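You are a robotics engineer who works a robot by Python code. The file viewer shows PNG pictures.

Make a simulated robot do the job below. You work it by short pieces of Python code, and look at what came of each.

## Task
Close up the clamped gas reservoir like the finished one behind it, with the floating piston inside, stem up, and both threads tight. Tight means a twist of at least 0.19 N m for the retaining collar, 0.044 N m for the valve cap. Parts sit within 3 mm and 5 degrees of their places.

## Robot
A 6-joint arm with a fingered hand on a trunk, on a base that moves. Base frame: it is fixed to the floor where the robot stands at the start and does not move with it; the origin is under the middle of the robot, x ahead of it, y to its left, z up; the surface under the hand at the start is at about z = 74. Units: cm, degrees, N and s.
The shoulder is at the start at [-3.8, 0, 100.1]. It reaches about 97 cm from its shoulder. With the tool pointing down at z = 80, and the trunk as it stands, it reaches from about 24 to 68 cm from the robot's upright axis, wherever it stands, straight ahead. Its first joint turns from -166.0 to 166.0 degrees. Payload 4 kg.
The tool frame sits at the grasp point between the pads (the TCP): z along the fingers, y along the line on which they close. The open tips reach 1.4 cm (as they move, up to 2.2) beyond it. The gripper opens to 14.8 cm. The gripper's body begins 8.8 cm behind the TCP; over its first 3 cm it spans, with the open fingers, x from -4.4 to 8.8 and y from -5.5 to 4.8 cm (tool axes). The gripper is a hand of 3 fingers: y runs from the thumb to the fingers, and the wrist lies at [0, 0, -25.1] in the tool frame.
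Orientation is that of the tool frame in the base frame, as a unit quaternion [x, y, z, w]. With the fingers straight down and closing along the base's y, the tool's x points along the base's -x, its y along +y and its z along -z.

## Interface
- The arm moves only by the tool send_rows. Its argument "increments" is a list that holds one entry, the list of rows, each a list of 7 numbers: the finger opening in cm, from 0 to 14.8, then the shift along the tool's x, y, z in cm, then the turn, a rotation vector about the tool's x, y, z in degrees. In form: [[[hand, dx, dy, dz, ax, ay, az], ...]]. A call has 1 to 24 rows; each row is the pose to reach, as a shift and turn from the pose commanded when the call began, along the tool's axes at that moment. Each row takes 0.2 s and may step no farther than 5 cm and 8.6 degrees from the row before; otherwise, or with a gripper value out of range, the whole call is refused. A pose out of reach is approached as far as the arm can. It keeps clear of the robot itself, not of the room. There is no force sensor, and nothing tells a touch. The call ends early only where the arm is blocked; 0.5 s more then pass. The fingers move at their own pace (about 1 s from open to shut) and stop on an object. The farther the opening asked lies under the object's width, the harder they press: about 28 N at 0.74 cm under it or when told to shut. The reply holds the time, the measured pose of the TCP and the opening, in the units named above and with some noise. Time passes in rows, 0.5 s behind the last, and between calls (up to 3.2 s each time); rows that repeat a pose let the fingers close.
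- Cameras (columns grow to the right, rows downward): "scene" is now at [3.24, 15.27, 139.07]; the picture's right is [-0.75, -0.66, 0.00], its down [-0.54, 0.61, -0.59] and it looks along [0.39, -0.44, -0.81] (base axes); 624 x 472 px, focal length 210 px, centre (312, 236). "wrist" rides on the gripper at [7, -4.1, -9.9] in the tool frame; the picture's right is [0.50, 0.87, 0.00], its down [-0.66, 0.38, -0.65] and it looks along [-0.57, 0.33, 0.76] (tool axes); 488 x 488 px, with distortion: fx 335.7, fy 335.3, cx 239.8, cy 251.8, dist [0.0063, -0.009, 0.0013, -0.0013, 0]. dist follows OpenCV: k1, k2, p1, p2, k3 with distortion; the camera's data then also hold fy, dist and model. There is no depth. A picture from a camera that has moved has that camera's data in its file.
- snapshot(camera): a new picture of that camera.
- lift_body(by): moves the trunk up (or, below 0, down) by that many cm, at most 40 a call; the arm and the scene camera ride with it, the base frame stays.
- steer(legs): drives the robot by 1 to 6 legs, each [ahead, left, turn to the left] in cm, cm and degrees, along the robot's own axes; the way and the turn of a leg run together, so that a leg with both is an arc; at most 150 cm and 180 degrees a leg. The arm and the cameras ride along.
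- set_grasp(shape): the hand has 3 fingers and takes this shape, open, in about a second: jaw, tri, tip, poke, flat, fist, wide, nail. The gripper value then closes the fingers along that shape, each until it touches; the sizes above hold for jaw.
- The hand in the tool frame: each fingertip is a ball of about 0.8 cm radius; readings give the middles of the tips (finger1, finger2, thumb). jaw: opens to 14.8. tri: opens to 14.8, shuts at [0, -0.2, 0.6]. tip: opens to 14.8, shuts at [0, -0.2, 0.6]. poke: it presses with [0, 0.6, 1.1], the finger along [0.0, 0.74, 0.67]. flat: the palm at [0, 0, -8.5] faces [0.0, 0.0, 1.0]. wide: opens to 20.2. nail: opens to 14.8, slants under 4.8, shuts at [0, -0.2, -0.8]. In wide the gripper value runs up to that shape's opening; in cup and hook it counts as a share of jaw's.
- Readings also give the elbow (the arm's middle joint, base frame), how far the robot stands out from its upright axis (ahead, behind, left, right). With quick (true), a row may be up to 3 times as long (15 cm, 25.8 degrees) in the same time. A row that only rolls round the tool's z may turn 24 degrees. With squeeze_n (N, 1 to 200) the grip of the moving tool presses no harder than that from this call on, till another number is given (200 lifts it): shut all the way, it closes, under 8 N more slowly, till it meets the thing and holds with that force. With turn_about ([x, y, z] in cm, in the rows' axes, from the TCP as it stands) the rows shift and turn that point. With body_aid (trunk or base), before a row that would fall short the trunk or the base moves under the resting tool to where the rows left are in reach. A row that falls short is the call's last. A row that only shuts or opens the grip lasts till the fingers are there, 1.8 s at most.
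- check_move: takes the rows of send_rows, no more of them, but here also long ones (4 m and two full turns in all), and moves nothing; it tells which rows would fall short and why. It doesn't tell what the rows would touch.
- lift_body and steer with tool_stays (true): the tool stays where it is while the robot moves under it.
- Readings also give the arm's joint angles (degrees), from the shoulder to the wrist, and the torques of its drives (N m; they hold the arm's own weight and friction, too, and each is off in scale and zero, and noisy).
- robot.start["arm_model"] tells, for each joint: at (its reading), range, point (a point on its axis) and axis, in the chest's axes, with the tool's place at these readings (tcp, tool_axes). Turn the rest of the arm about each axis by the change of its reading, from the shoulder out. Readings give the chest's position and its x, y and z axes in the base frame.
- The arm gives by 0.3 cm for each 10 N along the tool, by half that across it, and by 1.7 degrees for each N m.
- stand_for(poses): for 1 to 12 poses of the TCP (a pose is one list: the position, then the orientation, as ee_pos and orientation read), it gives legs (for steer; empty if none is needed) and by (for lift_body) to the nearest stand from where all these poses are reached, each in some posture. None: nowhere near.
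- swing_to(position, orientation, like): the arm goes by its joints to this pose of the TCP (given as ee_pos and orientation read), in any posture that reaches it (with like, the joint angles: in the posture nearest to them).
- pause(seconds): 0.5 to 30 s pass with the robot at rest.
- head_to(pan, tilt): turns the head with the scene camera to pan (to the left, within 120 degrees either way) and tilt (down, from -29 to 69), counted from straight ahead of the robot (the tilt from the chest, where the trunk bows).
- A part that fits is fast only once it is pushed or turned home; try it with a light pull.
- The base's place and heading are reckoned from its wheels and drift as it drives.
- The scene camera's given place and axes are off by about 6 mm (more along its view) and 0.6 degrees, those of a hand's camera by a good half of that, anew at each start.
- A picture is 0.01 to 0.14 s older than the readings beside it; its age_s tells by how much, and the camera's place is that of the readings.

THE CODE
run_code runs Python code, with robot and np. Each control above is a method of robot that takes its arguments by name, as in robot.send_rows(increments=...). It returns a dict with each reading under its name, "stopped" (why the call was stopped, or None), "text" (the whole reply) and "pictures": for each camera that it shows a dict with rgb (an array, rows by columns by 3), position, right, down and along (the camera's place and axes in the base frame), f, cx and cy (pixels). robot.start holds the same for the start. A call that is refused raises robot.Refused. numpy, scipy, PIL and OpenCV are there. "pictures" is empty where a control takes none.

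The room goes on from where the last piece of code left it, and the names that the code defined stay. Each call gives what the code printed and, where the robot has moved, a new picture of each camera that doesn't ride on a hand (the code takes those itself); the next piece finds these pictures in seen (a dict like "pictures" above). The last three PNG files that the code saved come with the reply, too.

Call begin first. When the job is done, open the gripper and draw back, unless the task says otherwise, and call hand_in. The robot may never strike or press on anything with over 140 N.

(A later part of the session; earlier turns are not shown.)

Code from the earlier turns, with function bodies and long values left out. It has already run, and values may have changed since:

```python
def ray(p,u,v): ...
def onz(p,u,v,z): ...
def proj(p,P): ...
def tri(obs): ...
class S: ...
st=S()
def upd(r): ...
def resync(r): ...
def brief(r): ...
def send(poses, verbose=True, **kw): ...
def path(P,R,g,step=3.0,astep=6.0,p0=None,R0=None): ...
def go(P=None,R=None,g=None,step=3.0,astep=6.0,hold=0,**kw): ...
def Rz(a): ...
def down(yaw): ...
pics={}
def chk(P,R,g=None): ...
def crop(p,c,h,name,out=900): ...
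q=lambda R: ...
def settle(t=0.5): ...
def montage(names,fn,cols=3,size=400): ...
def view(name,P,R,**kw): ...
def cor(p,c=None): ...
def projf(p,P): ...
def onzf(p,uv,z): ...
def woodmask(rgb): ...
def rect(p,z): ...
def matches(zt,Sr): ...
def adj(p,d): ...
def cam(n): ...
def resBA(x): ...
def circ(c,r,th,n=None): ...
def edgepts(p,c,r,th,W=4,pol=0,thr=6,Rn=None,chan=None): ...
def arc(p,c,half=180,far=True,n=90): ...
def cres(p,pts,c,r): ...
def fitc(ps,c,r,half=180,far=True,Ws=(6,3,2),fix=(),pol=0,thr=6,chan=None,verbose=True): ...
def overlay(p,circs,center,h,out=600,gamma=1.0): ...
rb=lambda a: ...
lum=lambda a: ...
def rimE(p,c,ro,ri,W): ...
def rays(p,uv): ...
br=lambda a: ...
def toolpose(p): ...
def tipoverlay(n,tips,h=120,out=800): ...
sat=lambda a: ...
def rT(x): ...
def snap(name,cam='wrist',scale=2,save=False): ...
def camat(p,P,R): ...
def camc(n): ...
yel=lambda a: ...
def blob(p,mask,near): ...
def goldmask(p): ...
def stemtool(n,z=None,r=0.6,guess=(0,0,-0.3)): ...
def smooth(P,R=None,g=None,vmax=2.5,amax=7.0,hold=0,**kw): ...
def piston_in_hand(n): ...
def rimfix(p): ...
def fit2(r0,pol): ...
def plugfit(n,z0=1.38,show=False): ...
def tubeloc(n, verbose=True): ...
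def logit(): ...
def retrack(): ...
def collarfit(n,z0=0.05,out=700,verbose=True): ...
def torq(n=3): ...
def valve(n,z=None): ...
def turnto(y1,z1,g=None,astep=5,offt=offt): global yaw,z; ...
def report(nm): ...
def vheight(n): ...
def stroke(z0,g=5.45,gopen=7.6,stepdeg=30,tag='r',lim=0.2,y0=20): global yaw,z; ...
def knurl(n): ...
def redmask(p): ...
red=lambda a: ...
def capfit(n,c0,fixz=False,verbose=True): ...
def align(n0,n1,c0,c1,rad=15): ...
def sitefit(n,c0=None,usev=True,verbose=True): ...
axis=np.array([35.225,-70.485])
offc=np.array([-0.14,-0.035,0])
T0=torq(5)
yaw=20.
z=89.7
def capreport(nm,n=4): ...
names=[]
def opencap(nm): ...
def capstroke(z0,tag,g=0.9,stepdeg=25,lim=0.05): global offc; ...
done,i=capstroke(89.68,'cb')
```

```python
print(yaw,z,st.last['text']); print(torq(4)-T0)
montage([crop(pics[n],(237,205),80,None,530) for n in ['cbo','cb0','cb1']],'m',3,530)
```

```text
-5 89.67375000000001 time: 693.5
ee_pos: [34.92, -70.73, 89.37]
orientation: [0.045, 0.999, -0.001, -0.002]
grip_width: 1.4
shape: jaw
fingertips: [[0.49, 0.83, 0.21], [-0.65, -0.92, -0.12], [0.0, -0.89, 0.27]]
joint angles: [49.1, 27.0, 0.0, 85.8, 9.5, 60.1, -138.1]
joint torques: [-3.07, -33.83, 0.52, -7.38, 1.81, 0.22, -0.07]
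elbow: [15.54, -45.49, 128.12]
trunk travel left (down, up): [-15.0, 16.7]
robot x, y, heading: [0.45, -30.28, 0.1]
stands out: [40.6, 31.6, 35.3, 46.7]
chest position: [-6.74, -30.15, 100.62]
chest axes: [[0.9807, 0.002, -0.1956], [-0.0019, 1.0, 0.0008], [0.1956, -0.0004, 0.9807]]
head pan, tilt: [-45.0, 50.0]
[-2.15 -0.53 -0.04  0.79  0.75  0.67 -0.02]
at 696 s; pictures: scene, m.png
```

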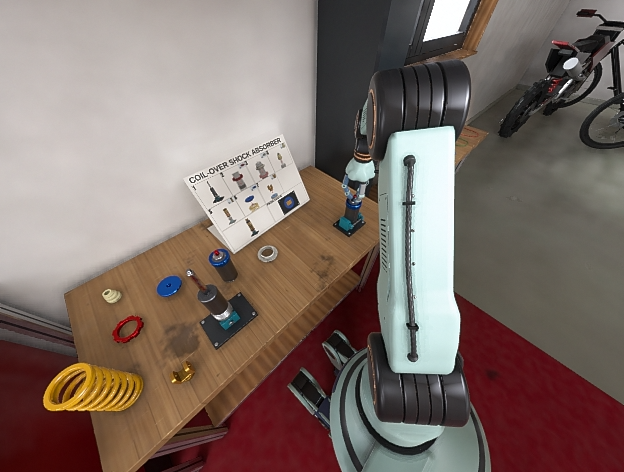

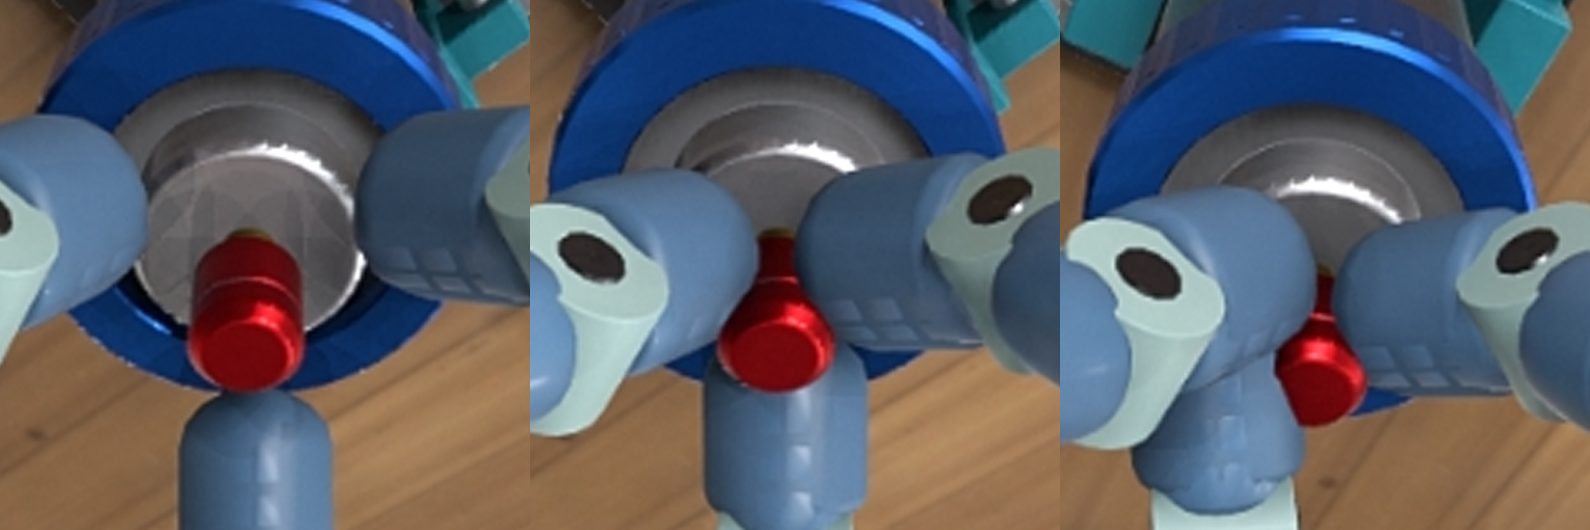

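```python
r=go(g=3.5,hold=3); print(r['fingertips'],torq(4)-T0)
s,h=opencap('cc0')
turnto(20,89.9,astep=8,offt=offc); s,h=opencap('cc1'); print(st.last['fingertips'])
p=camc('cc1'); hh=fitc([p],h[:3],0.64,half=88,pol=-1,chan=red,Ws=(4,3,2),fix=(2,3))
montage([overlay(camc(n),[],s+[0,0,2],80,700) for n in ['cc0','cc1']],'m',2,700)
```

```text
t 697.7 pos [35.25, -70.58, 89.45] err [ 0.08 -0.09 -0.22] rerr [ 0.11 -0.    0.04] grip 3.46 stopped None
[[2.1, 1.18, 0.6], [-2.2, 1.26, 0.58], [0.0, -2.57, 0.62]] [ 0.06 -0.08 -0.26  0.04 -0.05  0.01  0.03]
cc0 open: site [ 35.34 -70.54  87.07] h 2.777
cc1 open: site [ 35.23 -70.48  87.21] h 2.761
[[2.1, 1.18, 0.6], [-2.2, 1.26, 0.58], [0.0, -2.57, 0.62]]
circle [35.205, -70.467, 89.973, 0.64] n 90 mad px 0.18
at 702 s; pictures: scene, m.png
```

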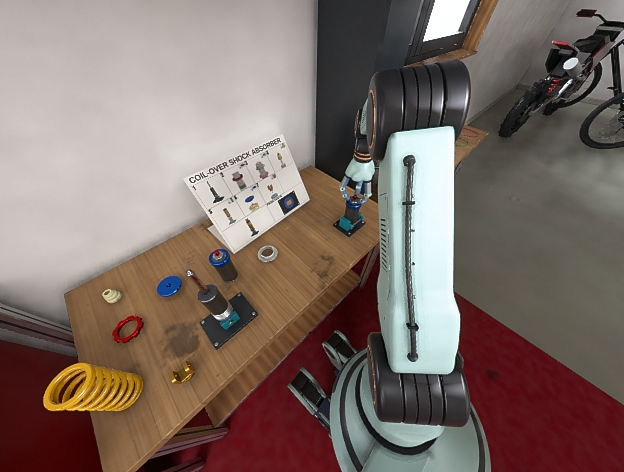

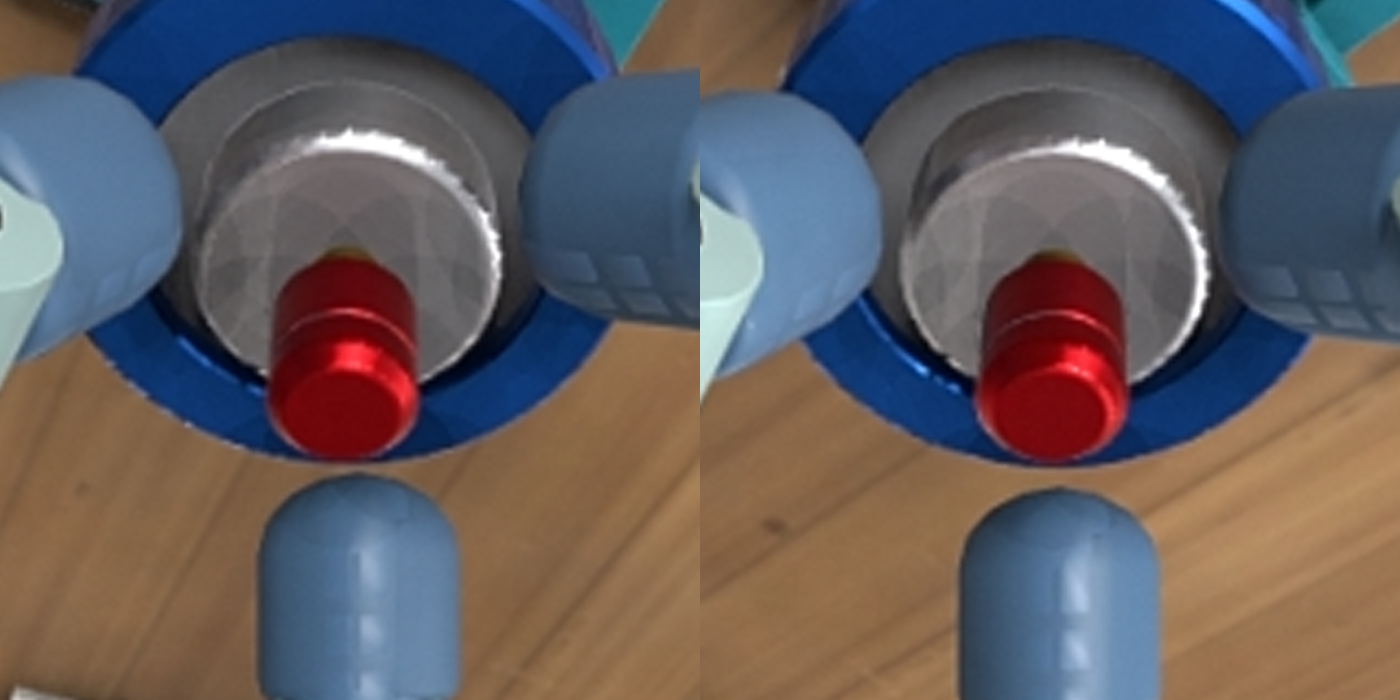

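```python
axis=np.array([35.22,-70.48]); offc=np.array([-0.03,0.0,0])
turnto(20,89.95,offt=offc)
go(g=2.2,hold=1,verbose=False)
r=go(g=0.9,hold=4,squeeze_n=7); print(r['fingertips'],torq(4)-T0)
r=settle(2); print(r['fingertips'],r['grip_width'],torq(4)-T0); snap('cd0')
def tipang():
    t=np.array(st.last['fingertips']); return np.round(np.degrees(np.arctan2(t[:,1],t[:,0]))-[30,150,-90]),np.round(np.hypot(t[:,0],t[:,1]),2),t[:,2]
turnto(5,89.947,offt=offc); print(tipang(),st.last['grip_width'],torq(4)-T0); snap('cd1')
montage([crop(pics[n],(237,205),80,None,700) for n in ['cd0','cd1']],'m',2,700)
```

```text
t 705.5 pos [35.16, -70.73, 89.73] err [-0.03 -0.24 -0.22] rerr [0.11 0.02 0.3 ] grip 1.24 stopped None
[[1.14, 0.6, 0.5], [-1.14, 0.49, 0.49], [0.02, -1.3, 0.46]] [ 0.07 -1.68 -0.23 -0.57 -0.02 -0.04 -0.02]
[[1.14, 0.6, 0.5], [-1.14, 0.49, 0.49], [-0.02, -1.17, 0.46]] 1.27 [ 0.31 -1.46 -0.06 -0.51  0.01 -0.02 -0.01]
(array([-2., -1., -0.]), array([1.29, 1.11, 1.34]), array([0.5 , 0.59, 0.52])) 1.28 [-0.07 -0.99 -0.18 -0.41 -0.03  0.02  0.01]
at 714 s; pictures: scene, m.png
```

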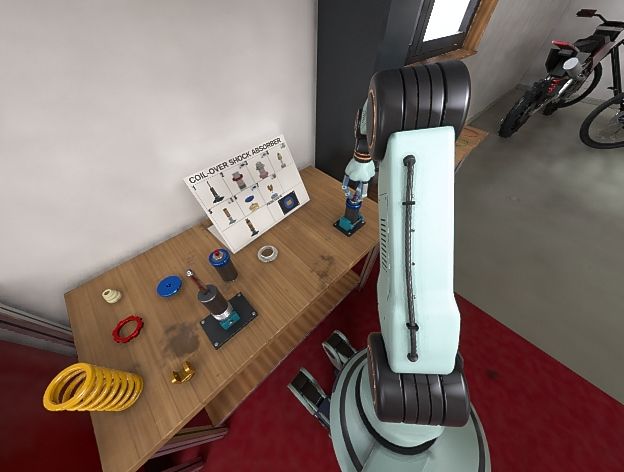

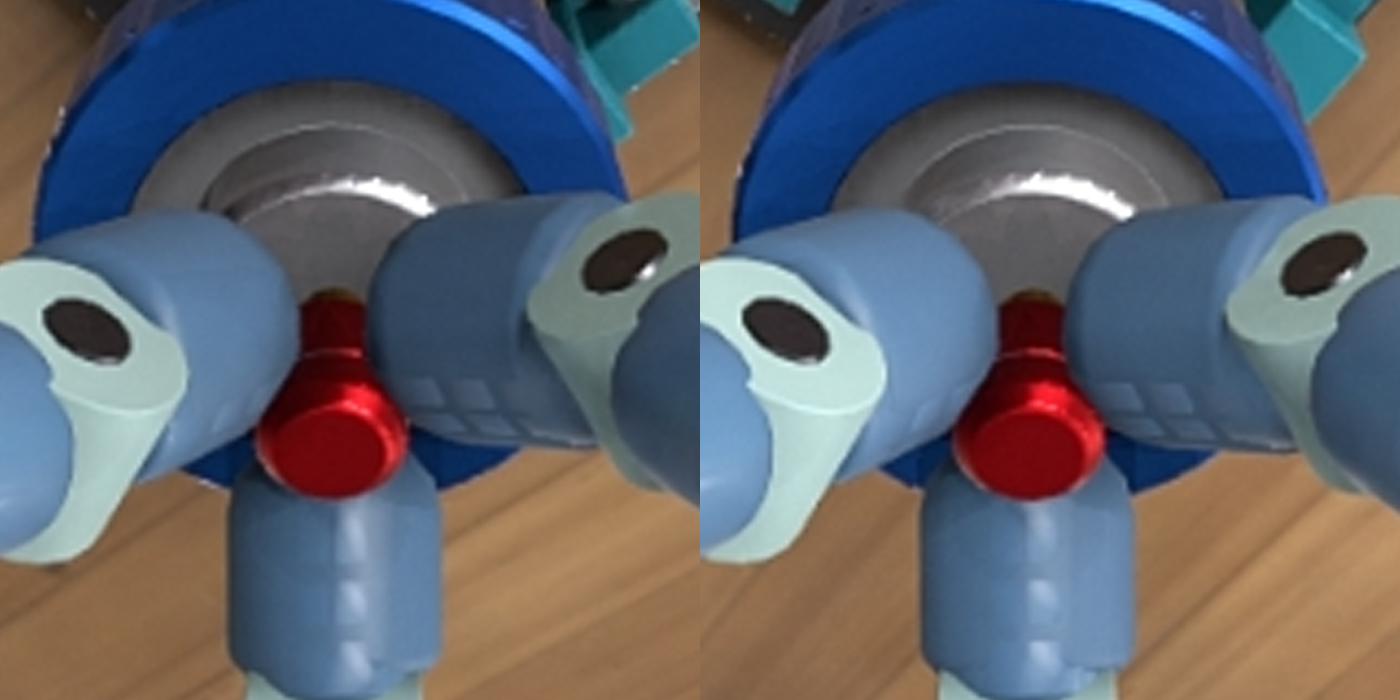

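```python
def caph(nm):
    try:
        p=camc(nm); s=sitefit(nm,[axis[0],axis[1],87.15],False,False)
        h=fitc([p],[s[0],s[1],s[2]+2.7],0.64,half=88,pol=-1,chan=red,Ws=(7,3,2),fix=(0,1,3),verbose=False)
        return s,round(h[2]-s[2],3)
    except Exception as e: return None,None
def capturn(tag,stepdeg=25,lim=0.045,yend=-305):
    i=0
    while yaw>yend:
        i+=1; y1=max(yaw-stepdeg,yend); turnto(y1,z-0.09*(yaw-y1)/360,offt=offc); T=torq(4); snap(f'{tag}{i}')
        a,rr,zz=tipang(); print(yaw,round(z,2),'J7',round(T[6],3),'dJ',(T-T0)[:2],a,rr,st.last['grip_width'],*caph(f'{tag}{i}'))
        if abs(a).max()>14: return 'finger',i
        if T[6]+0.085>lim:
            t2=torq(8)[6]; print('   recheck',t2)
            if t2+0.085>lim*0.8: return 'tight',i
    return 'end',i
turnto(yaw,z-0.07,offt=offc)
why,i=capturn('ce'); print(why,i)
montage([crop(pics[n],(237,205),80,None,700) for n in [f'ce{max(i-1,1)}',f'ce{i}']],'m',2,700)
```

```text
-20 89.87 J7 -0.085 dJ [-0.04 -0.25] [ 0.  2. -2.] [1.33 1.24 1.19] 1.2 [ 35.27 -70.49  87.15] 2.735
-45 89.86 J7 -0.078 dJ [-0.21  0.04] [ 0.  2. -1.] [1.33 1.24 1.33] 1.24 [ 35.33 -70.55  87.15] 2.707
-70 89.86 J7 -0.078 dJ [ 0.24 -0.22] [-5.  2. -3.] [1.28 1.24 1.22] 1.28 [ 35.33 -70.56  87.21] 2.676
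-95 89.85 J7 -0.09 dJ [ 0.01 -0.23] [-7.  2.  0.] [1.21 1.24 1.34] 1.41 [ 35.27 -70.56  87.24] 2.677
-120 89.85 J7 -0.098 dJ [0.04 0.15] [-7.  2.  0.] [1.21 1.24 1.22] 1.29 [ 35.28 -70.57  87.21] 2.699
-145 89.84 J7 -0.08 dJ [-0.57 -0.83] [-7.  7.  0.] [1.23 1.22 1.22] 1.16 [ 35.18 -70.62  87.09] 2.713
-170 89.83 J7 -0.088 dJ [-1.35 -0.93] [-5.  5.  0.] [1.23 1.22 1.22] 1.31 [ 35.19 -70.63  87.18] 2.709
-195 89.83 J7 -0.097 dJ [-0.01 -0.5 ] [-1.  2.  0.] [1.27 1.15 1.22] 1.3 [ 35.17 -70.6   87.16] 2.75
-220 89.82 J7 -0.092 dJ [ 0.24 -0.18] [-1.  2.  0.] [1.27 1.15 1.22] 1.17 [ 35.13 -70.57  87.15] 2.753
-245 89.81 J7 -0.1 dJ [-0.08  0.03] [2. 2. 0.] [1.26 1.15 1.22] 1.27 [ 35.17 -70.53  87.21] 2.778
-270 89.81 J7 -0.112 dJ [ 0.13 -0.67] [2. 2. 0.] [1.26 1.15 1.22] 1.29 [ 35.18 -70.5   87.24] 2.732
-295 89.8 J7 -0.075 dJ [-0.32 -0.11] [0. 5. 0.] [1.26 1.08 1.22] 1.22 [ 35.18 -70.52  87.23] 2.726
-305 89.8 J7 -0.07 dJ [ 0.11 -0.8 ] [ 0. -5.  0.] [1.26 1.16 1.22] 1.28 [ 35.22 -70.49  87.22] 2.706
end 13
at 759 s; pictures: scene, m.png
```

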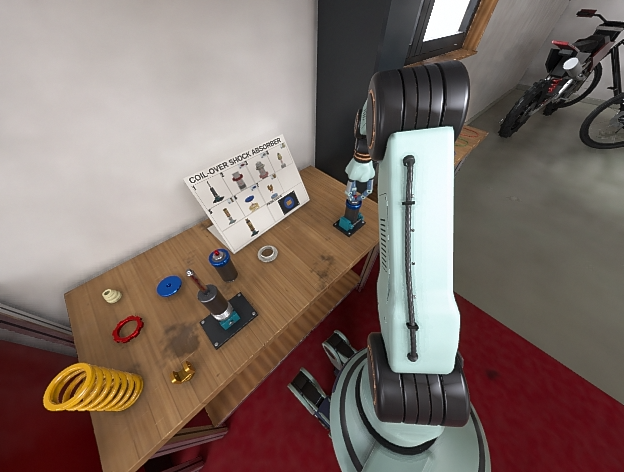

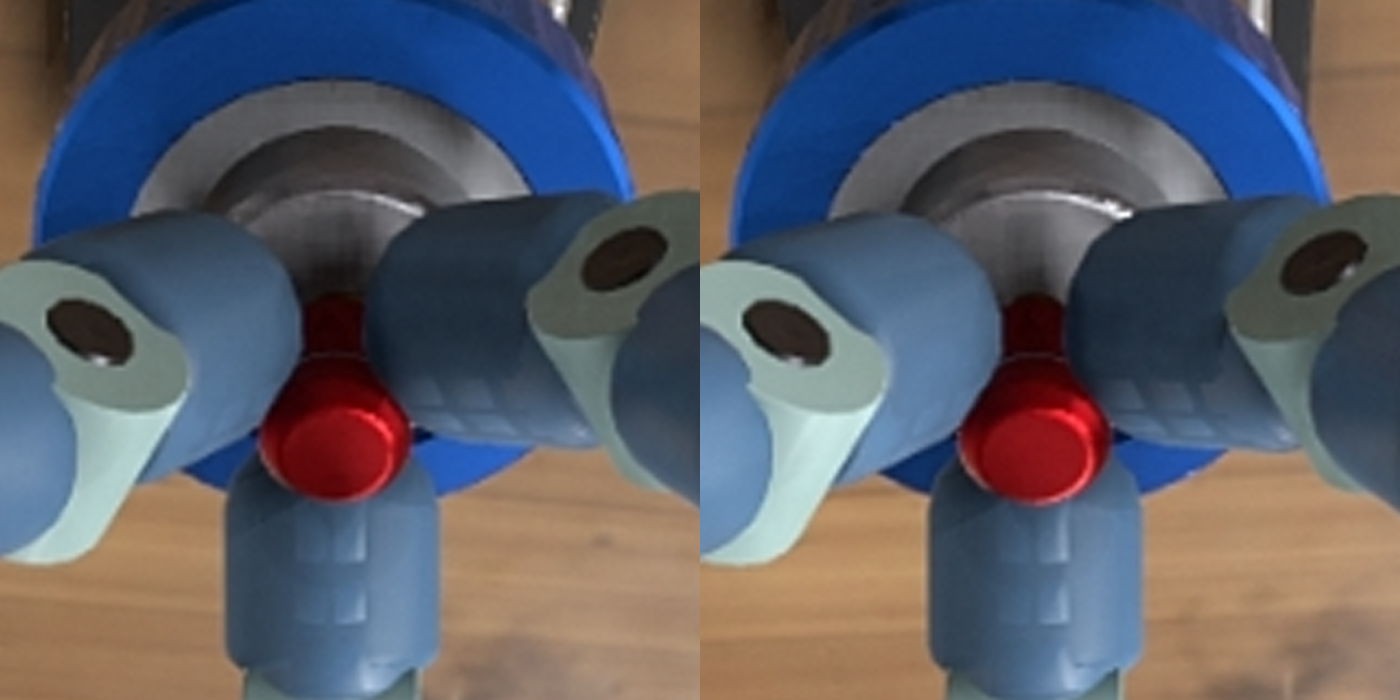

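```python
def regrip(ztop,tag,sq=7,g=0.9,y0=20):
    go(g=2.8,hold=2,verbose=False)
    turnto(y0,ztop,astep=8,offt=offc); s,h=opencap(tag+'o')
    go(g=2.2,hold=1,verbose=False)
    r=go(g=g,hold=4,squeeze_n=sq,verbose=False); turnto(yaw,z-0.07,offt=offc); print(tipang(),st.last['grip_width'],torq(3)-T0)
axis=np.array([35.23,-70.53])
regrip(89.88,'cf'); why,i=capturn('cf',20); print(why,i)
montage([crop(pics[n],(237,205),80,None,530) for n in ['cfo',f'cf{max(i-1,1)}',f'cf{i}']],'m',3,530)
```

```text
cfo open: site [ 35.32 -70.52  87.17] h 2.649
(array([-0.,  4.,  0.]), array([1.15, 1.32, 1.25]), array([0.49, 0.46, 0.48])) 1.3 [ 0.13 -0.81  0.1  -0.44 -0.04  0.04  0.01]
0 89.81 J7 -0.098 dJ [-0.1  -0.17] [2. 4. 0.] [1.19 1.32 1.26] 1.21 [ 35.33 -70.48  87.12] 2.678
-20 89.8 J7 -0.09 dJ [ 0.12 -0.15] [2. 4. 0.] [1.19 1.32 1.26] 1.21 [ 35.33 -70.51  87.18] 2.647
-40 89.8 J7 -0.11 dJ [ 0.18 -0.12] [2. 4. 0.] [1.19 1.32 1.26] 1.21 [ 35.31 -70.58  87.16] 2.694
-60 89.79 J7 -0.105 dJ [0.09 0.05] [ 2.  4. -0.] [1.19 1.32 1.23] 1.24 [ 35.3  -70.59  87.19] 2.653
-80 89.79 J7 -0.125 dJ [ 0.03 -0.28] [ 2.  4. -0.] [1.19 1.32 1.22] 1.25 [ 35.25 -70.56  87.2 ] 2.705
-100 89.78 J7 -0.107 dJ [ 0.17 -0.16] [2. 4. 1.] [1.19 1.32 1.26] 1.2 [ 35.28 -70.58  87.2 ] 2.676
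-120 89.78 J7 -0.073 dJ [ 0.14 -0.76] [0. 4. 1.] [1.15 1.32 1.26] 1.23 [ 35.2  -70.63  87.22] 2.635
-140 89.77 J7 -0.098 dJ [-0.32  0.29] [-1. -2.  1.] [1.05 1.03 1.26] 1.24 [ 35.28 -70.67  87.16] 2.703
-160 89.77 J7 -0.108 dJ [ 0.18 -1.4 ] [-1.  3.  1.] [1.05 1.28 1.26] 1.17 [ 35.19 -70.61  87.11] 2.692
-180 89.76 J7 -0.082 dJ [-0.17 -0.46] [-1. -1.  1.] [1.05 1.17 1.26] 1.21 [ 35.23 -70.58  87.24] 2.714
-200 89.76 J7 -0.115 dJ [-0.01 -0.37] [-0.  1.  1.] [1.19 1.26 1.33] 1.25 [ 35.18 -70.56  87.11] 2.795
-220 89.75 J7 -0.108 dJ [-0.02 -0.27] [ 0.  4. -3.] [1.24 1.22 1.26] 1.17 [ 35.17 -70.56  87.16] 2.689
-240 89.75 J7 -0.095 dJ [-0.47 -0.93] [-0.  0.  1.] [1.13 1.28 1.32] 1.33 [ 35.19 -70.55  87.16] 2.727
-260 89.74 J7 -0.08 dJ [-0.19 -0.8 ] [-5.  0.  1.] [1.25 1.28 1.32] 1.35 [ 35.19 -70.53  87.16] 2.699
-280 89.74 J7 -0.093 dJ [ 0.05 -0.89] [1. 0. 1.] [1.13 1.28 1.32] 1.36 [ 35.21 -70.51  87.18] 2.701
-300 89.73 J7 -0.093 dJ [ 0.06 -0.94] [1. 0. 1.] [1.13 1.28 1.32] 1.34 [ 35.25 -70.5   87.16] 2.715
-305 89.73 J7 -0.088 dJ [0.18 0.01] [-0.  0. -0.] [1.19 1.28 1.28] 1.22 [ 35.24 -70.51  87.2 ] 2.657
end 17
at 829 s; pictures: scene, m.png
```

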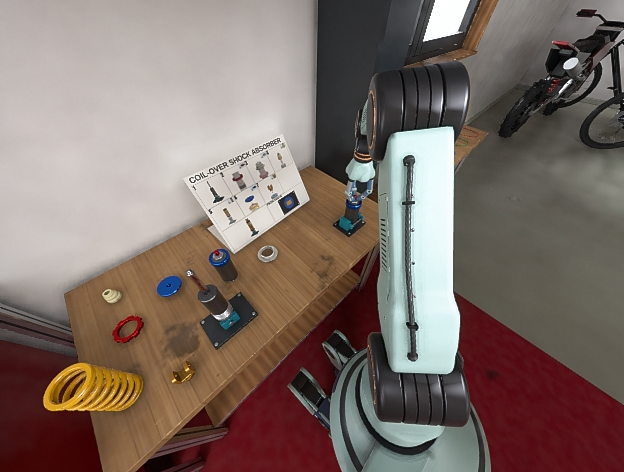

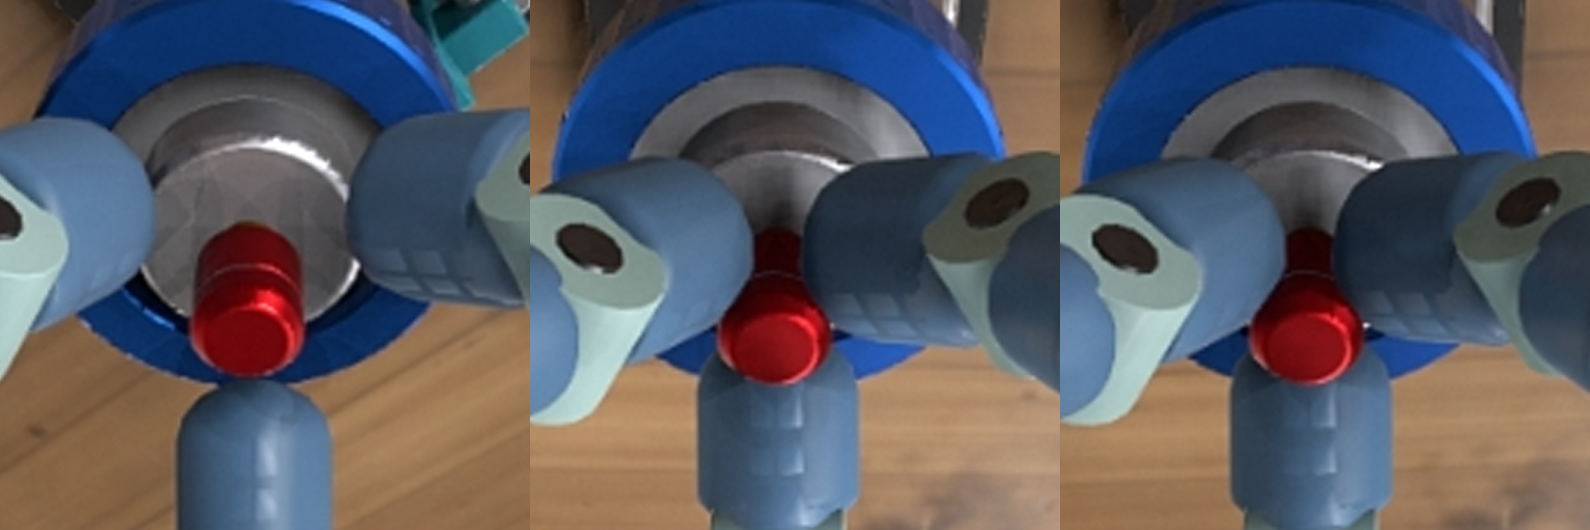

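```python
go(g=2.8,hold=2,verbose=False); turnto(20,89.82,astep=8,offt=offc); s,h=opencap('cgo')
def capboss(n):
    p=camc(n); s=sitefit(n,[axis[0],axis[1],87.15],False,False); s=s.copy()
    b=fitc([p],[s[0],s[1],s[2]+0.66],1.45,half=50,far=False,pol=-1,chan=lum,Ws=(4,3,2),fix=(2,3),verbose=False)
    h=fitc([p],[b[0],b[1],s[2]+2.7],0.64,half=80,pol=-1,chan=red,Ws=(7,3,2),fix=(0,1,3),verbose=False)
    lo=fitc([p],[b[0],b[1],s[2]+1.4],0.65,half=60,far=False,pol=-1,chan=red,Ws=(5,3,2),fix=(0,1,3),verbose=False)
    return np.round([h[2]-s[2],lo[2]-s[2]],3),b[:2]-s[:2]
for n in ['cbo','cc1','cfo','cgo']: print(n,capboss(n))
montage([overlay(camc(n),[],sitefit(n,[axis[0],axis[1],87.15],False,False)+[0,0,1.3],45,530) for n in ['cbo','cfo','cgo']],'m',3,530)
```

```text
cgo open: site [ 35.28 -70.6   87.09] h 2.669
cbo (array([2.69, 1.38]), array([-0.02,  0.11]))
cc1 (array([2.63, 1.37]), array([-0.04,  0.15]))
cfo (array([2.6 , 1.29]), array([-0.06,  0.13]))
cgo (array([2.57, 1.26]), array([-0.01,  0.14]))
at 839 s; pictures: scene, m.png
```

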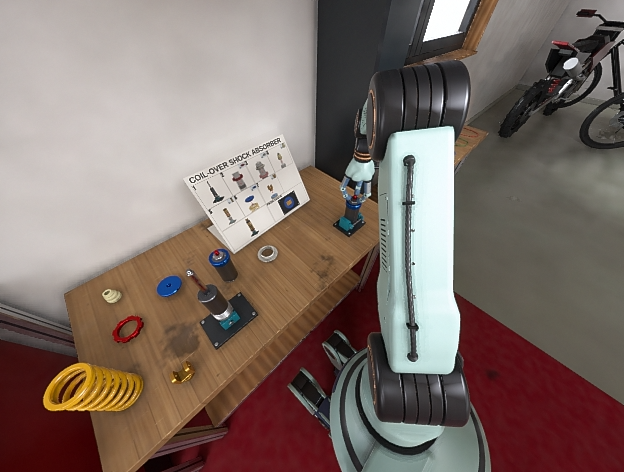

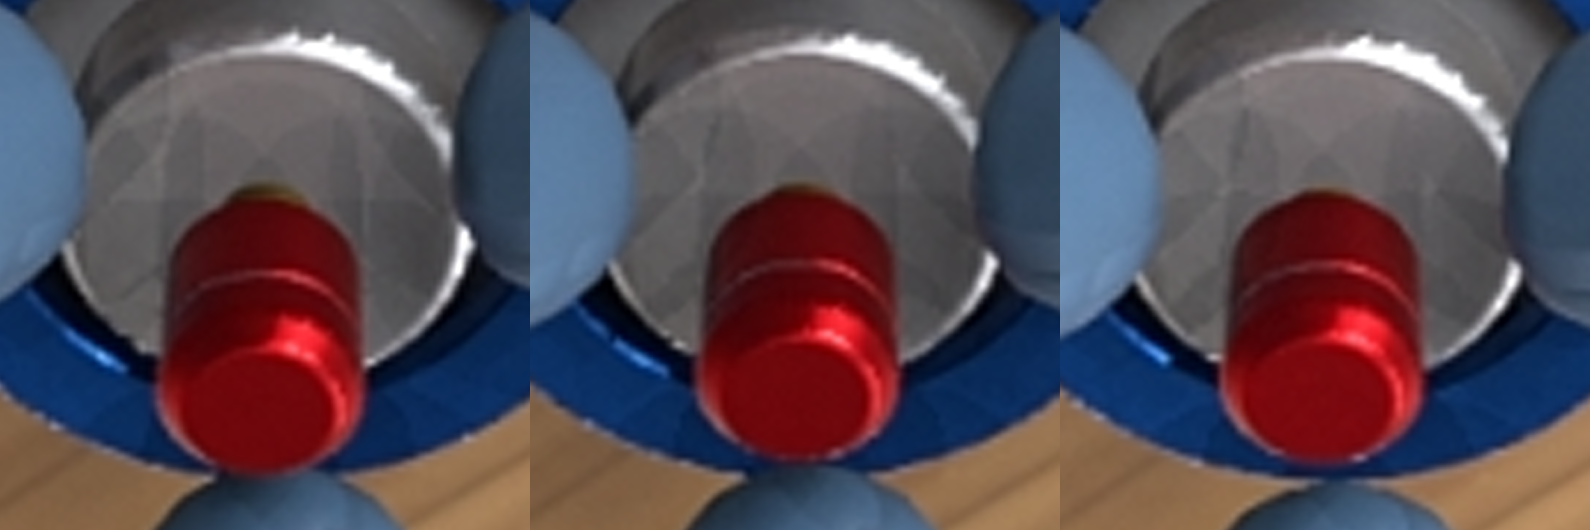

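```python
axis=np.array([35.25,-70.57])
regrip(89.76,'ch'); why,i=capturn('ch',15); print(why,i)
montage([crop(pics[n],(237,205),80,None,530) for n in ['cho',f'ch{max(i-1,1)}',f'ch{i}']],'m',3,530)
```

```text
cho open: site [ 35.26 -70.54  86.99] h 2.721
(array([ 1., -2., -0.]), array([1.32, 1.2 , 1.19]), array([0.43, 0.5 , 0.47])) 1.25 [-0.06 -1.2   0.04 -0.32 -0.   -0.03 -0.01]
5 89.69 J7 -0.075 dJ [ 0.05 -0.47] [ 1.  3. -0.] [1.32 1.29 1.19] 1.29 [ 35.27 -70.54  87.12] 2.687
-10 89.68 J7 -0.078 dJ [ 0.13 -0.31] [-2.  3. -1.] [1.15 1.24 1.32] 1.24 [ 35.28 -70.54  87.1 ] 2.678
-25 89.68 J7 -0.092 dJ [-0.01  0.03] [-2.  3. -1.] [1.27 1.24 1.32] 1.23 [ 35.28 -70.55  87.1 ] 2.662
-40 89.68 J7 -0.115 dJ [ 0.04 -0.35] [ 0.  5. -1.] [1.19 1.22 1.34] 1.28 [ 35.27 -70.56  87.15] 2.652
-55 89.67 J7 -0.11 dJ [-0.63 -0.98] [-1.  1. -1.] [1.18 1.29 1.32] 1.31 [ 35.27 -70.63  87.13] 2.656
-70 89.67 J7 -0.065 dJ [-0.29 -0.22] [4. 1. 2.] [1.23 1.29 1.21] 1.21 [ 35.33 -70.63  87.13] 2.581
-85 89.66 J7 -0.062 dJ [-0.37 -0.59] [0. 1. 2.] [1.13 1.29 1.21] 1.31 [ 35.28 -70.65  87.15] 2.588
-100 89.66 J7 -0.068 dJ [-1.02 -0.68] [0. 1. 2.] [1.13 1.29 1.21] 1.24 [ 35.29 -70.69  87.16] 2.572
-115 89.66 J7 -0.09 dJ [-0.21 -0.45] [7. 0. 2.] [1.2  1.2  1.21] 1.24 [ 35.28 -70.65  87.14] 2.585
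-130 89.65 J7 -0.075 dJ [ 0.1  -0.69] [0. 3. 2.] [1.13 1.29 1.21] 1.23 [ 35.27 -70.63  87.11] 2.629
-145 89.65 J7 -0.105 dJ [ 0.1  -0.55] [4. 3. 2.] [1.3  1.29 1.21] 1.28 [ 35.25 -70.66  87.05] 2.645
-160 89.65 J7 -0.088 dJ [ 0.15 -0.37] [-3.  3.  2.] [1.26 1.29 1.21] 1.25 [ 35.23 -70.65  87.06] 2.65
-175 89.64 J7 -0.095 dJ [ 0.02 -0.49] [-3. -4.  2.] [1.26 1.14 1.21] 1.27 [ 35.24 -70.63  87.12] 2.62
-190 89.64 J7 -0.118 dJ [ 0.06 -0.07] [-2. -1.  0.] [1.26 1.25 1.21] 1.17 [ 35.21 -70.63  87.09] 2.649
-205 89.63 J7 -0.058 dJ [ 0.18 -0.95] [-2.  3.  0.] [1.26 1.23 1.21] 1.23 [ 35.17 -70.61  87.03] 2.725
-220 89.63 J7 -0.088 dJ [-0.08 -0.77] [6. 3. 0.] [1.18 1.23 1.21] 1.23 [ 35.13 -70.65  87.06] 2.687
-235 89.63 J7 -0.122 dJ [-0.   -0.66] [-2.  3.  0.] [1.16 1.23 1.21] 1.28 [ 35.15 -70.63  87.09] 2.642
-250 89.62 J7 -0.082 dJ [ 0.   -1.23] [2. 3. 0.] [1.23 1.23 1.21] 1.25 [ 35.13 -70.57  87.  ] 2.65
-265 89.62 J7 -0.125 dJ [ 0.01 -1.49] [-2.  0.  0.] [1.22 1.28 1.21] 1.24 [ 35.14 -70.59  87.04] 2.606
-280 89.62 J7 -0.085 dJ [ 0.17 -0.34] [-2.  0.  0.] [1.22 1.28 1.21] 1.26 [ 35.17 -70.54  87.11] 2.58
-295 89.61 J7 -0.085 dJ [-0.03 -0.64] [-2.  0.  0.] [1.22 1.28 1.21] 1.26 [ 35.18 -70.54  87.1 ] 2.59
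-305 89.61 J7 -0.09 dJ [-0.01 -0.65] [-2.  0.  0.] [1.22 1.28 1.21] 1.22 [ 35.19 -70.51  87.1 ] 2.572
end 22
at 913 s; pictures: scene, m.png
```

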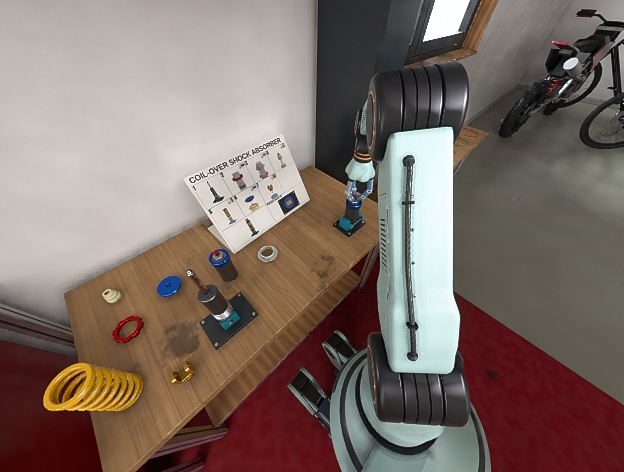

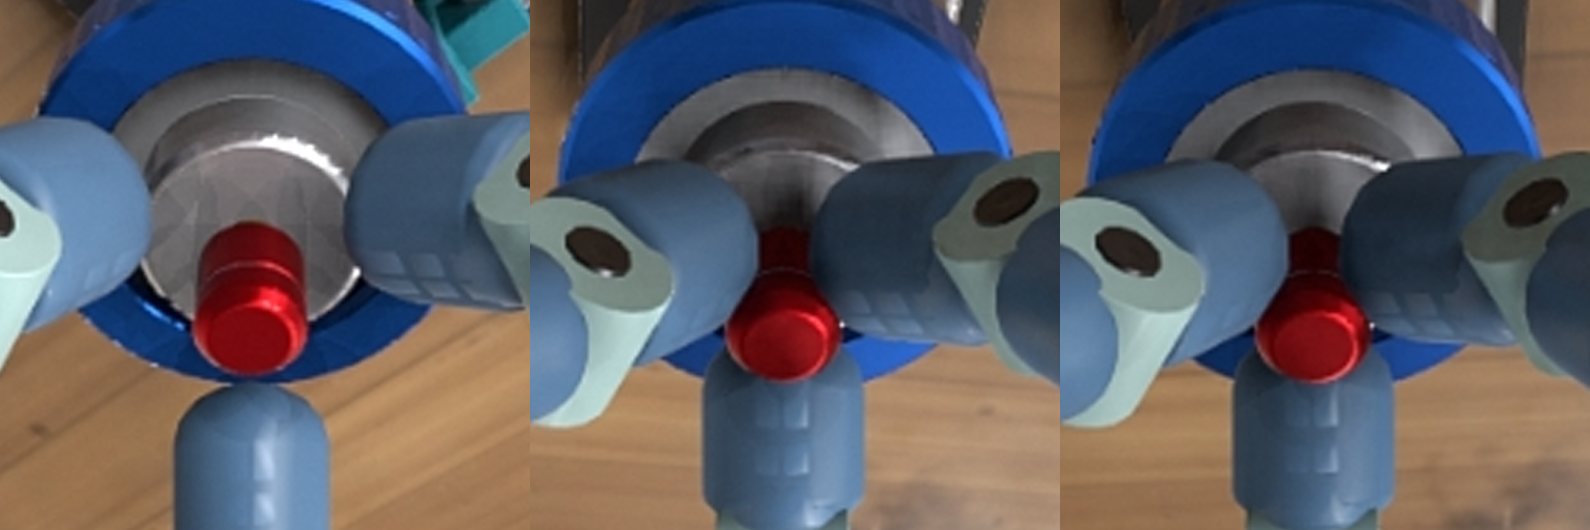

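```python
axis=np.array([35.24,-70.58])
regrip(89.70,'ci'); why,i=capturn('ci',12); print(why,i)
montage([crop(pics[n],(237,205),80,None,530) for n in ['cio',f'ci{max(i-1,1)}',f'ci{i}']],'m',3,530)
```

```text
cio open: site [ 35.26 -70.49  86.95] h 2.654
(array([-0.,  3., -1.]), array([1.33, 1.23, 1.25]), array([0.46, 0.57, 0.47])) 1.12 [ 0.12 -0.95  0.07 -0.16 -0.01  0.01  0.01]
8 89.63 J7 -0.088 dJ [ 0.32 -1.95] [-0. -1.  1.] [1.33 1.13 1.21] 1.03 [ 35.24 -70.5   86.97] 2.658
-4 89.62 J7 -0.112 dJ [ 0.11 -0.3 ] [ 1. -2.  0.] [1.26 1.17 1.27] 1.03 [ 35.27 -70.51  87.01] 2.647
-16 89.62 J7 -0.075 dJ [ 0.13 -0.53] [1. 6. 0.] [1.26 1.09 1.27] 1.07 [ 35.26 -70.59  87.06] 2.606
-28 89.62 J7 -0.065 dJ [-0.13 -1.07] [1. 0. 0.] [1.26 1.27 1.27] 1.13 [ 35.31 -70.62  87.01] 2.612
-40 89.62 J7 -0.072 dJ [-0.1 -0.8] [-0.  0.  0.] [1.25 1.27 1.27] 1.09 [ 35.35 -70.61  87.02] 2.595
-52 89.61 J7 -0.07 dJ [ 0.23 -1.96] [-0.  1.  0.] [1.25 1.16 1.27] 1.1 [ 35.31 -70.55  87.01] 2.595
-64 89.61 J7 -0.092 dJ [ 0.05 -1.55] [-2.  1.  2.] [1.25 1.16 1.23] 1.21 [ 35.29 -70.59  87.03] 2.611
-76 89.61 J7 -0.103 dJ [ 0.18 -2.08] [4. 2. 2.] [1.15 1.27 1.23] 1.03 [ 35.34 -70.66  86.98] 2.567
-88 89.6 J7 -0.07 dJ [-0.26 -0.94] [-1. -0. -1.] [1.13 1.11 1.24] 1.01 [ 35.28 -70.67  87.  ] 2.577
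-100 89.6 J7 -0.075 dJ [-0.15 -0.8 ] [ 3. -0. -1.] [1.12 1.11 1.24] 1.07 [ 35.26 -70.66  87.02] 2.568
-112 89.6 J7 -0.085 dJ [-0.02 -0.55] [ 3.  2. -1.] [1.12 1.26 1.24] 1.08 [ 35.25 -70.66  87.03] 2.568
-124 89.59 J7 -0.08 dJ [-0.18 -0.11] [ 4. -1. -1.] [1.13 1.2  1.24] 1.11 [ 35.27 -70.66  87.04] 2.567
-136 89.59 J7 -0.12 dJ [ 0.23 -2.26] [-5.  7. -1.] [1.22 1.23 1.24] 1.14 [ 35.2  -70.61  86.94] 2.638
-148 89.59 J7 -0.095 dJ [-0.12 -2.75] [-1.  3. -1.] [1.29 1.17 1.24] 1.1 [ 35.19 -70.64  86.86] 2.656
-160 89.59 J7 -0.098 dJ [-0.14 -2.31] [-0.  1. -1.] [1.13 1.3  1.24] 1.12 [ 35.16 -70.66  86.89] 2.62
-172 89.58 J7 -0.115 dJ [ 0.16 -1.3 ] [-0. -4. -1.] [1.13 1.17 1.24] 1.13 [ 35.17 -70.66  86.96] 2.589
-184 89.58 J7 -0.07 dJ [-0.02 -2.88] [-0. -1.  0.] [1.13 1.28 1.18] 1.09 [ 35.12 -70.62  86.9 ] 2.579
-196 89.58 J7 -0.092 dJ [ 0.12 -2.51] [ 1. -3. -4.] [1.35 1.22 1.17] 1.03 [ 35.13 -70.63  86.83] 2.609
-208 89.57 J7 -0.095 dJ [ 0.2  -1.06] [ 1. -1.  4.] [1.35 1.32 1.12] 1.12 [ 35.14 -70.62  86.87] 2.647
-220 89.57 J7 -0.095 dJ [ 0.13 -0.47] [ 1. -1.  4.] [1.35 1.32 1.12] 1.11 [ 35.13 -70.61  86.9 ] 2.588
-232 89.57 J7 -0.068 dJ [ 0.16 -0.46] [-0. -2.  4.] [1.3  1.25 1.12] 1.05 [ 35.12 -70.62  86.93] 2.569
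-244 89.56 J7 -0.095 dJ [ 0.06 -0.69] [ 1. -4.  4.] [1.31 1.16 1.12] 1.14 [ 35.14 -70.6   86.98] 2.562
-256 89.56 J7 -0.07 dJ [ 0.63 -0.44] [-2.  1.  1.] [1.25 1.31 1.19] 1.15 [ 35.18 -70.53  86.94] 2.576
-268 89.56 J7 -0.062 dJ [ 0.25 -0.65] [-0.  1.  1.] [1.28 1.31 1.19] 1.14 [ 35.19 -70.55  86.99] 2.563
-280 89.56 J7 -0.105 dJ [ 0.12 -0.59] [-0.  1.  1.] [1.28 1.18 1.19] 1.19 [ 35.18 -70.54  87.  ] 2.548
-292 89.55 J7 -0.097 dJ [ 0.15 -0.33] [-0.  2.  1.] [1.28 1.06 1.19] 1.15 [ 35.18 -70.54  87.02] 2.536
-304 89.55 J7 -0.1 dJ [0.96 0.14] [-0. -1.  1.] [1.28 1.17 1.19] 1.16 [ 35.22 -70.49  87.  ] 2.513
-305 89.55 J7 -0.092 dJ [ 0.53 -0.29] [-0.  1.  1.] [1.28 1.26 1.19] 1.12 [ 35.2  -70.51  87.  ] 2.519
end 28
at 1014 s; pictures: scene, m.png
```

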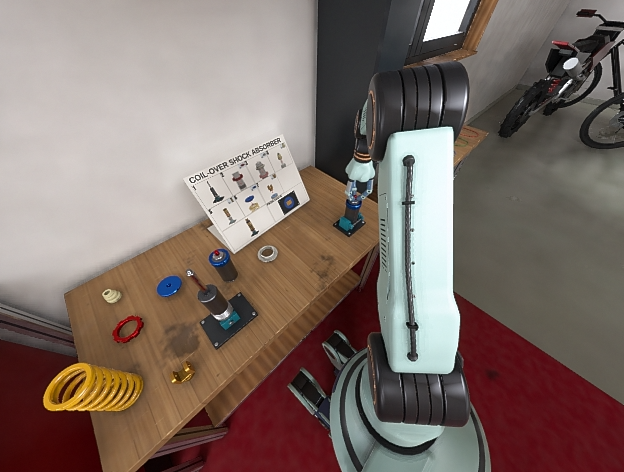

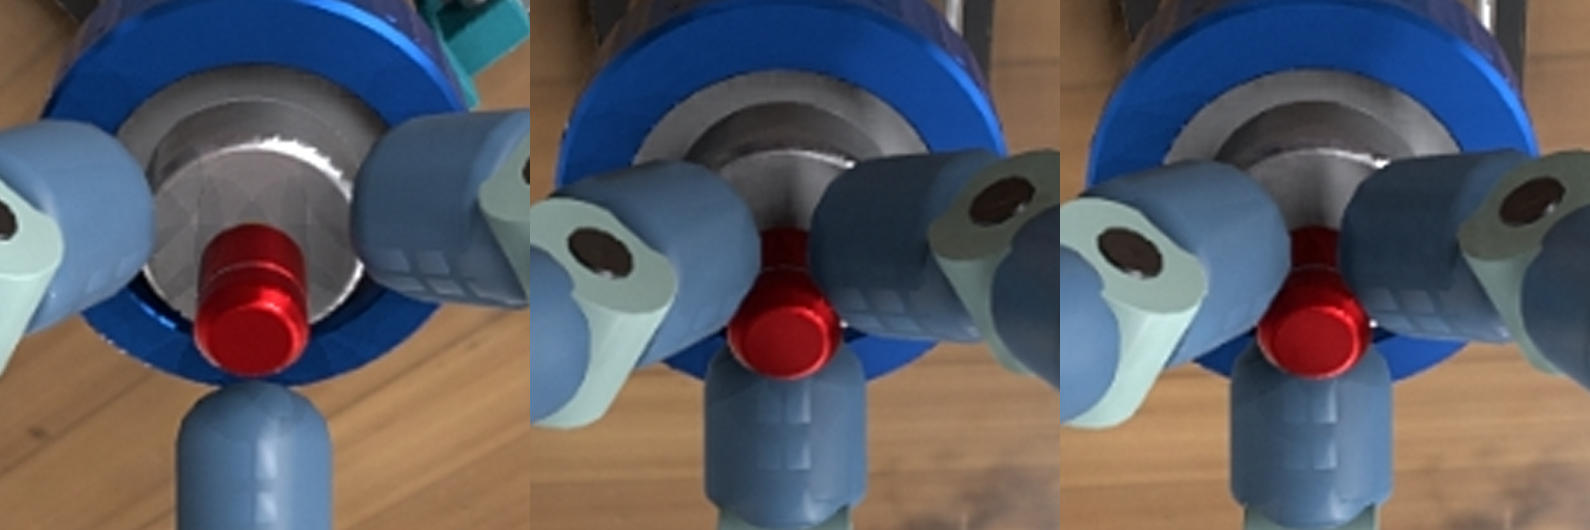

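```python
regrip(89.58,'cj'); why,i=capturn('cj',12); print(why,i)
montage([crop(pics[n],(237,205),80,None,530) for n in ['cjo',f'cj{max(i-1,1)}',f'cj{i}']],'m',3,530)
```

```text
cjo open: site [ 35.26 -70.46  86.83] h 2.589
(array([1., 1., 0.]), array([1.18, 1.31, 1.3 ]), array([0.48, 0.57, 0.5 ])) 1.26 [ 0.08 -0.54  0.01 -0.31  0.04 -0.06 -0.01]
8 89.51 J7 -0.118 dJ [ 0.13 -0.82] [1. 1. 0.] [1.18 1.31 1.3 ] 1.28 [ 35.29 -70.52  86.94] 2.647
-4 89.5 J7 -0.09 dJ [ 0.27 -1.01] [1. 1. 0.] [1.18 1.31 1.3 ] 1.26 [ 35.32 -70.53  86.91] 2.659
-16 89.5 J7 -0.085 dJ [ 0.11 -1.68] [1. 1. 0.] [1.18 1.31 1.3 ] 1.26 [ 35.32 -70.57  86.95] 2.621
-28 89.5 J7 -0.103 dJ [ 0.28 -1.04] [1. 1. 0.] [1.18 1.31 1.3 ] 1.22 [ 35.33 -70.57  86.96] 2.607
-40 89.5 J7 -0.108 dJ [ 0.14 -1.6 ] [3. 2. 0.] [1.11 1.18 1.3 ] 1.28 [ 35.3  -70.56  86.97] 2.632
-52 89.49 J7 -0.068 dJ [ 0.64 -2.25] [3. 2. 0.] [1.11 1.18 1.3 ] 1.32 [ 35.28 -70.61  86.89] 2.638
-64 89.49 J7 -0.095 dJ [ 0.17 -1.89] [3. 2. 0.] [1.11 1.18 1.3 ] 1.31 [ 35.27 -70.63  86.95] 2.634
-76 89.49 J7 -0.082 dJ [ 0.27 -2.26] [1. 4. 0.] [1.18 1.32 1.3 ] 1.24 [ 35.3  -70.66  86.9 ] 2.552
-88 89.48 J7 -0.082 dJ [ 0.41 -2.67] [1. 4. 0.] [1.18 1.32 1.3 ] 1.24 [ 35.29 -70.66  86.89] 2.56
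-100 89.48 J7 -0.085 dJ [ 0.48 -2.28] [1. 4. 0.] [1.18 1.32 1.3 ] 1.38 [ 35.24 -70.65  86.9 ] 2.595
-112 89.48 J7 -0.108 dJ [ 0.49 -1.97] [1. 4. 0.] [1.09 1.32 1.3 ] 1.22 [ 35.23 -70.67  86.86] 2.575
-124 89.47 J7 -0.092 dJ [ 0.23 -0.88] [-3.  4.  0.] [1.14 1.32 1.3 ] 1.3 [ 35.22 -70.69  86.94] 2.571
-136 89.47 J7 -0.078 dJ [-0.2  -1.18] [ 0. -0.  0.] [1.18 1.26 1.3 ] 1.26 [ 35.12 -70.71  86.85] 2.531
-148 89.47 J7 -0.088 dJ [-0.18 -0.65] [0. 2. 0.] [1.18 1.25 1.3 ] 1.25 [ 35.14 -70.68  86.84] 2.554
-160 89.47 J7 -0.082 dJ [-0.98 -1.38] [2. 2. 0.] [1.12 1.25 1.3 ] 1.39 [ 35.08 -70.68  86.84] 2.566
-172 89.46 J7 -0.088 dJ [-0.13 -1.96] [-0.  1.  0.] [1.15 1.18 1.3 ] 1.25 [ 35.07 -70.63  86.82] 2.543
-184 89.46 J7 -0.1 dJ [-0.12 -1.69] [0. 1. 0.] [1.15 1.18 1.3 ] 1.24 [ 35.11 -70.63  86.82] 2.573
-196 89.46 J7 -0.065 dJ [-0.19 -2.22] [0. 5. 0.] [1.15 1.32 1.3 ] 1.35 [ 35.08 -70.6   86.8 ] 2.571
-208 89.45 J7 -0.092 dJ [-0.74 -1.13] [2. 3. 0.] [1.25 1.27 1.3 ] 1.29 [ 35.08 -70.64  86.81] 2.624
-220 89.45 J7 -0.075 dJ [-0.17 -2.03] [2. 3. 0.] [1.25 1.27 1.3 ] 1.28 [ 35.11 -70.58  86.79] 2.568
-232 89.45 J7 -0.095 dJ [-0.3  -1.16] [-1.  3.  0.] [1.17 1.27 1.3 ] 1.26 [ 35.14 -70.54  86.85] 2.552
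-244 89.44 J7 -0.082 dJ [-0.98 -0.85] [-2.  3.  0.] [1.25 1.27 1.3 ] 1.21 [ 35.15 -70.61  86.88] 2.543
-256 89.44 J7 -0.08 dJ [-0.42 -0.79] [7. 3. 0.] [1.26 1.27 1.3 ] 1.22 [ 35.18 -70.57  86.84] 2.554
-268 89.44 J7 -0.062 dJ [-0.23 -0.38] [6. 3. 0.] [1.2  1.25 1.3 ] 1.22 [ 35.15 -70.54  86.87] 2.514
-280 89.44 J7 -0.098 dJ [-0.55 -0.72] [-0.  3. -3.] [1.17 1.25 1.26] 1.17 [ 35.16 -70.54  86.85] 2.544
-292 89.43 J7 -0.105 dJ [ 0.08 -1.43] [ 7.  3. -3.] [1.21 1.25 1.26] 1.31 [ 35.18 -70.52  86.84] 2.538
-304 89.43 J7 -0.09 dJ [-0.12 -0.97] [1. 1. 0.] [1.14 1.29 1.22] 1.27 [ 35.21 -70.51  86.84] 2.557
-305 89.43 J7 -0.1 dJ [ 0.07 -0.93] [1. 1. 1.] [1.14 1.29 1.33] 1.38 [ 35.26 -70.54  86.86] 2.574
end 28
at 1114 s; pictures: scene, m.png
```

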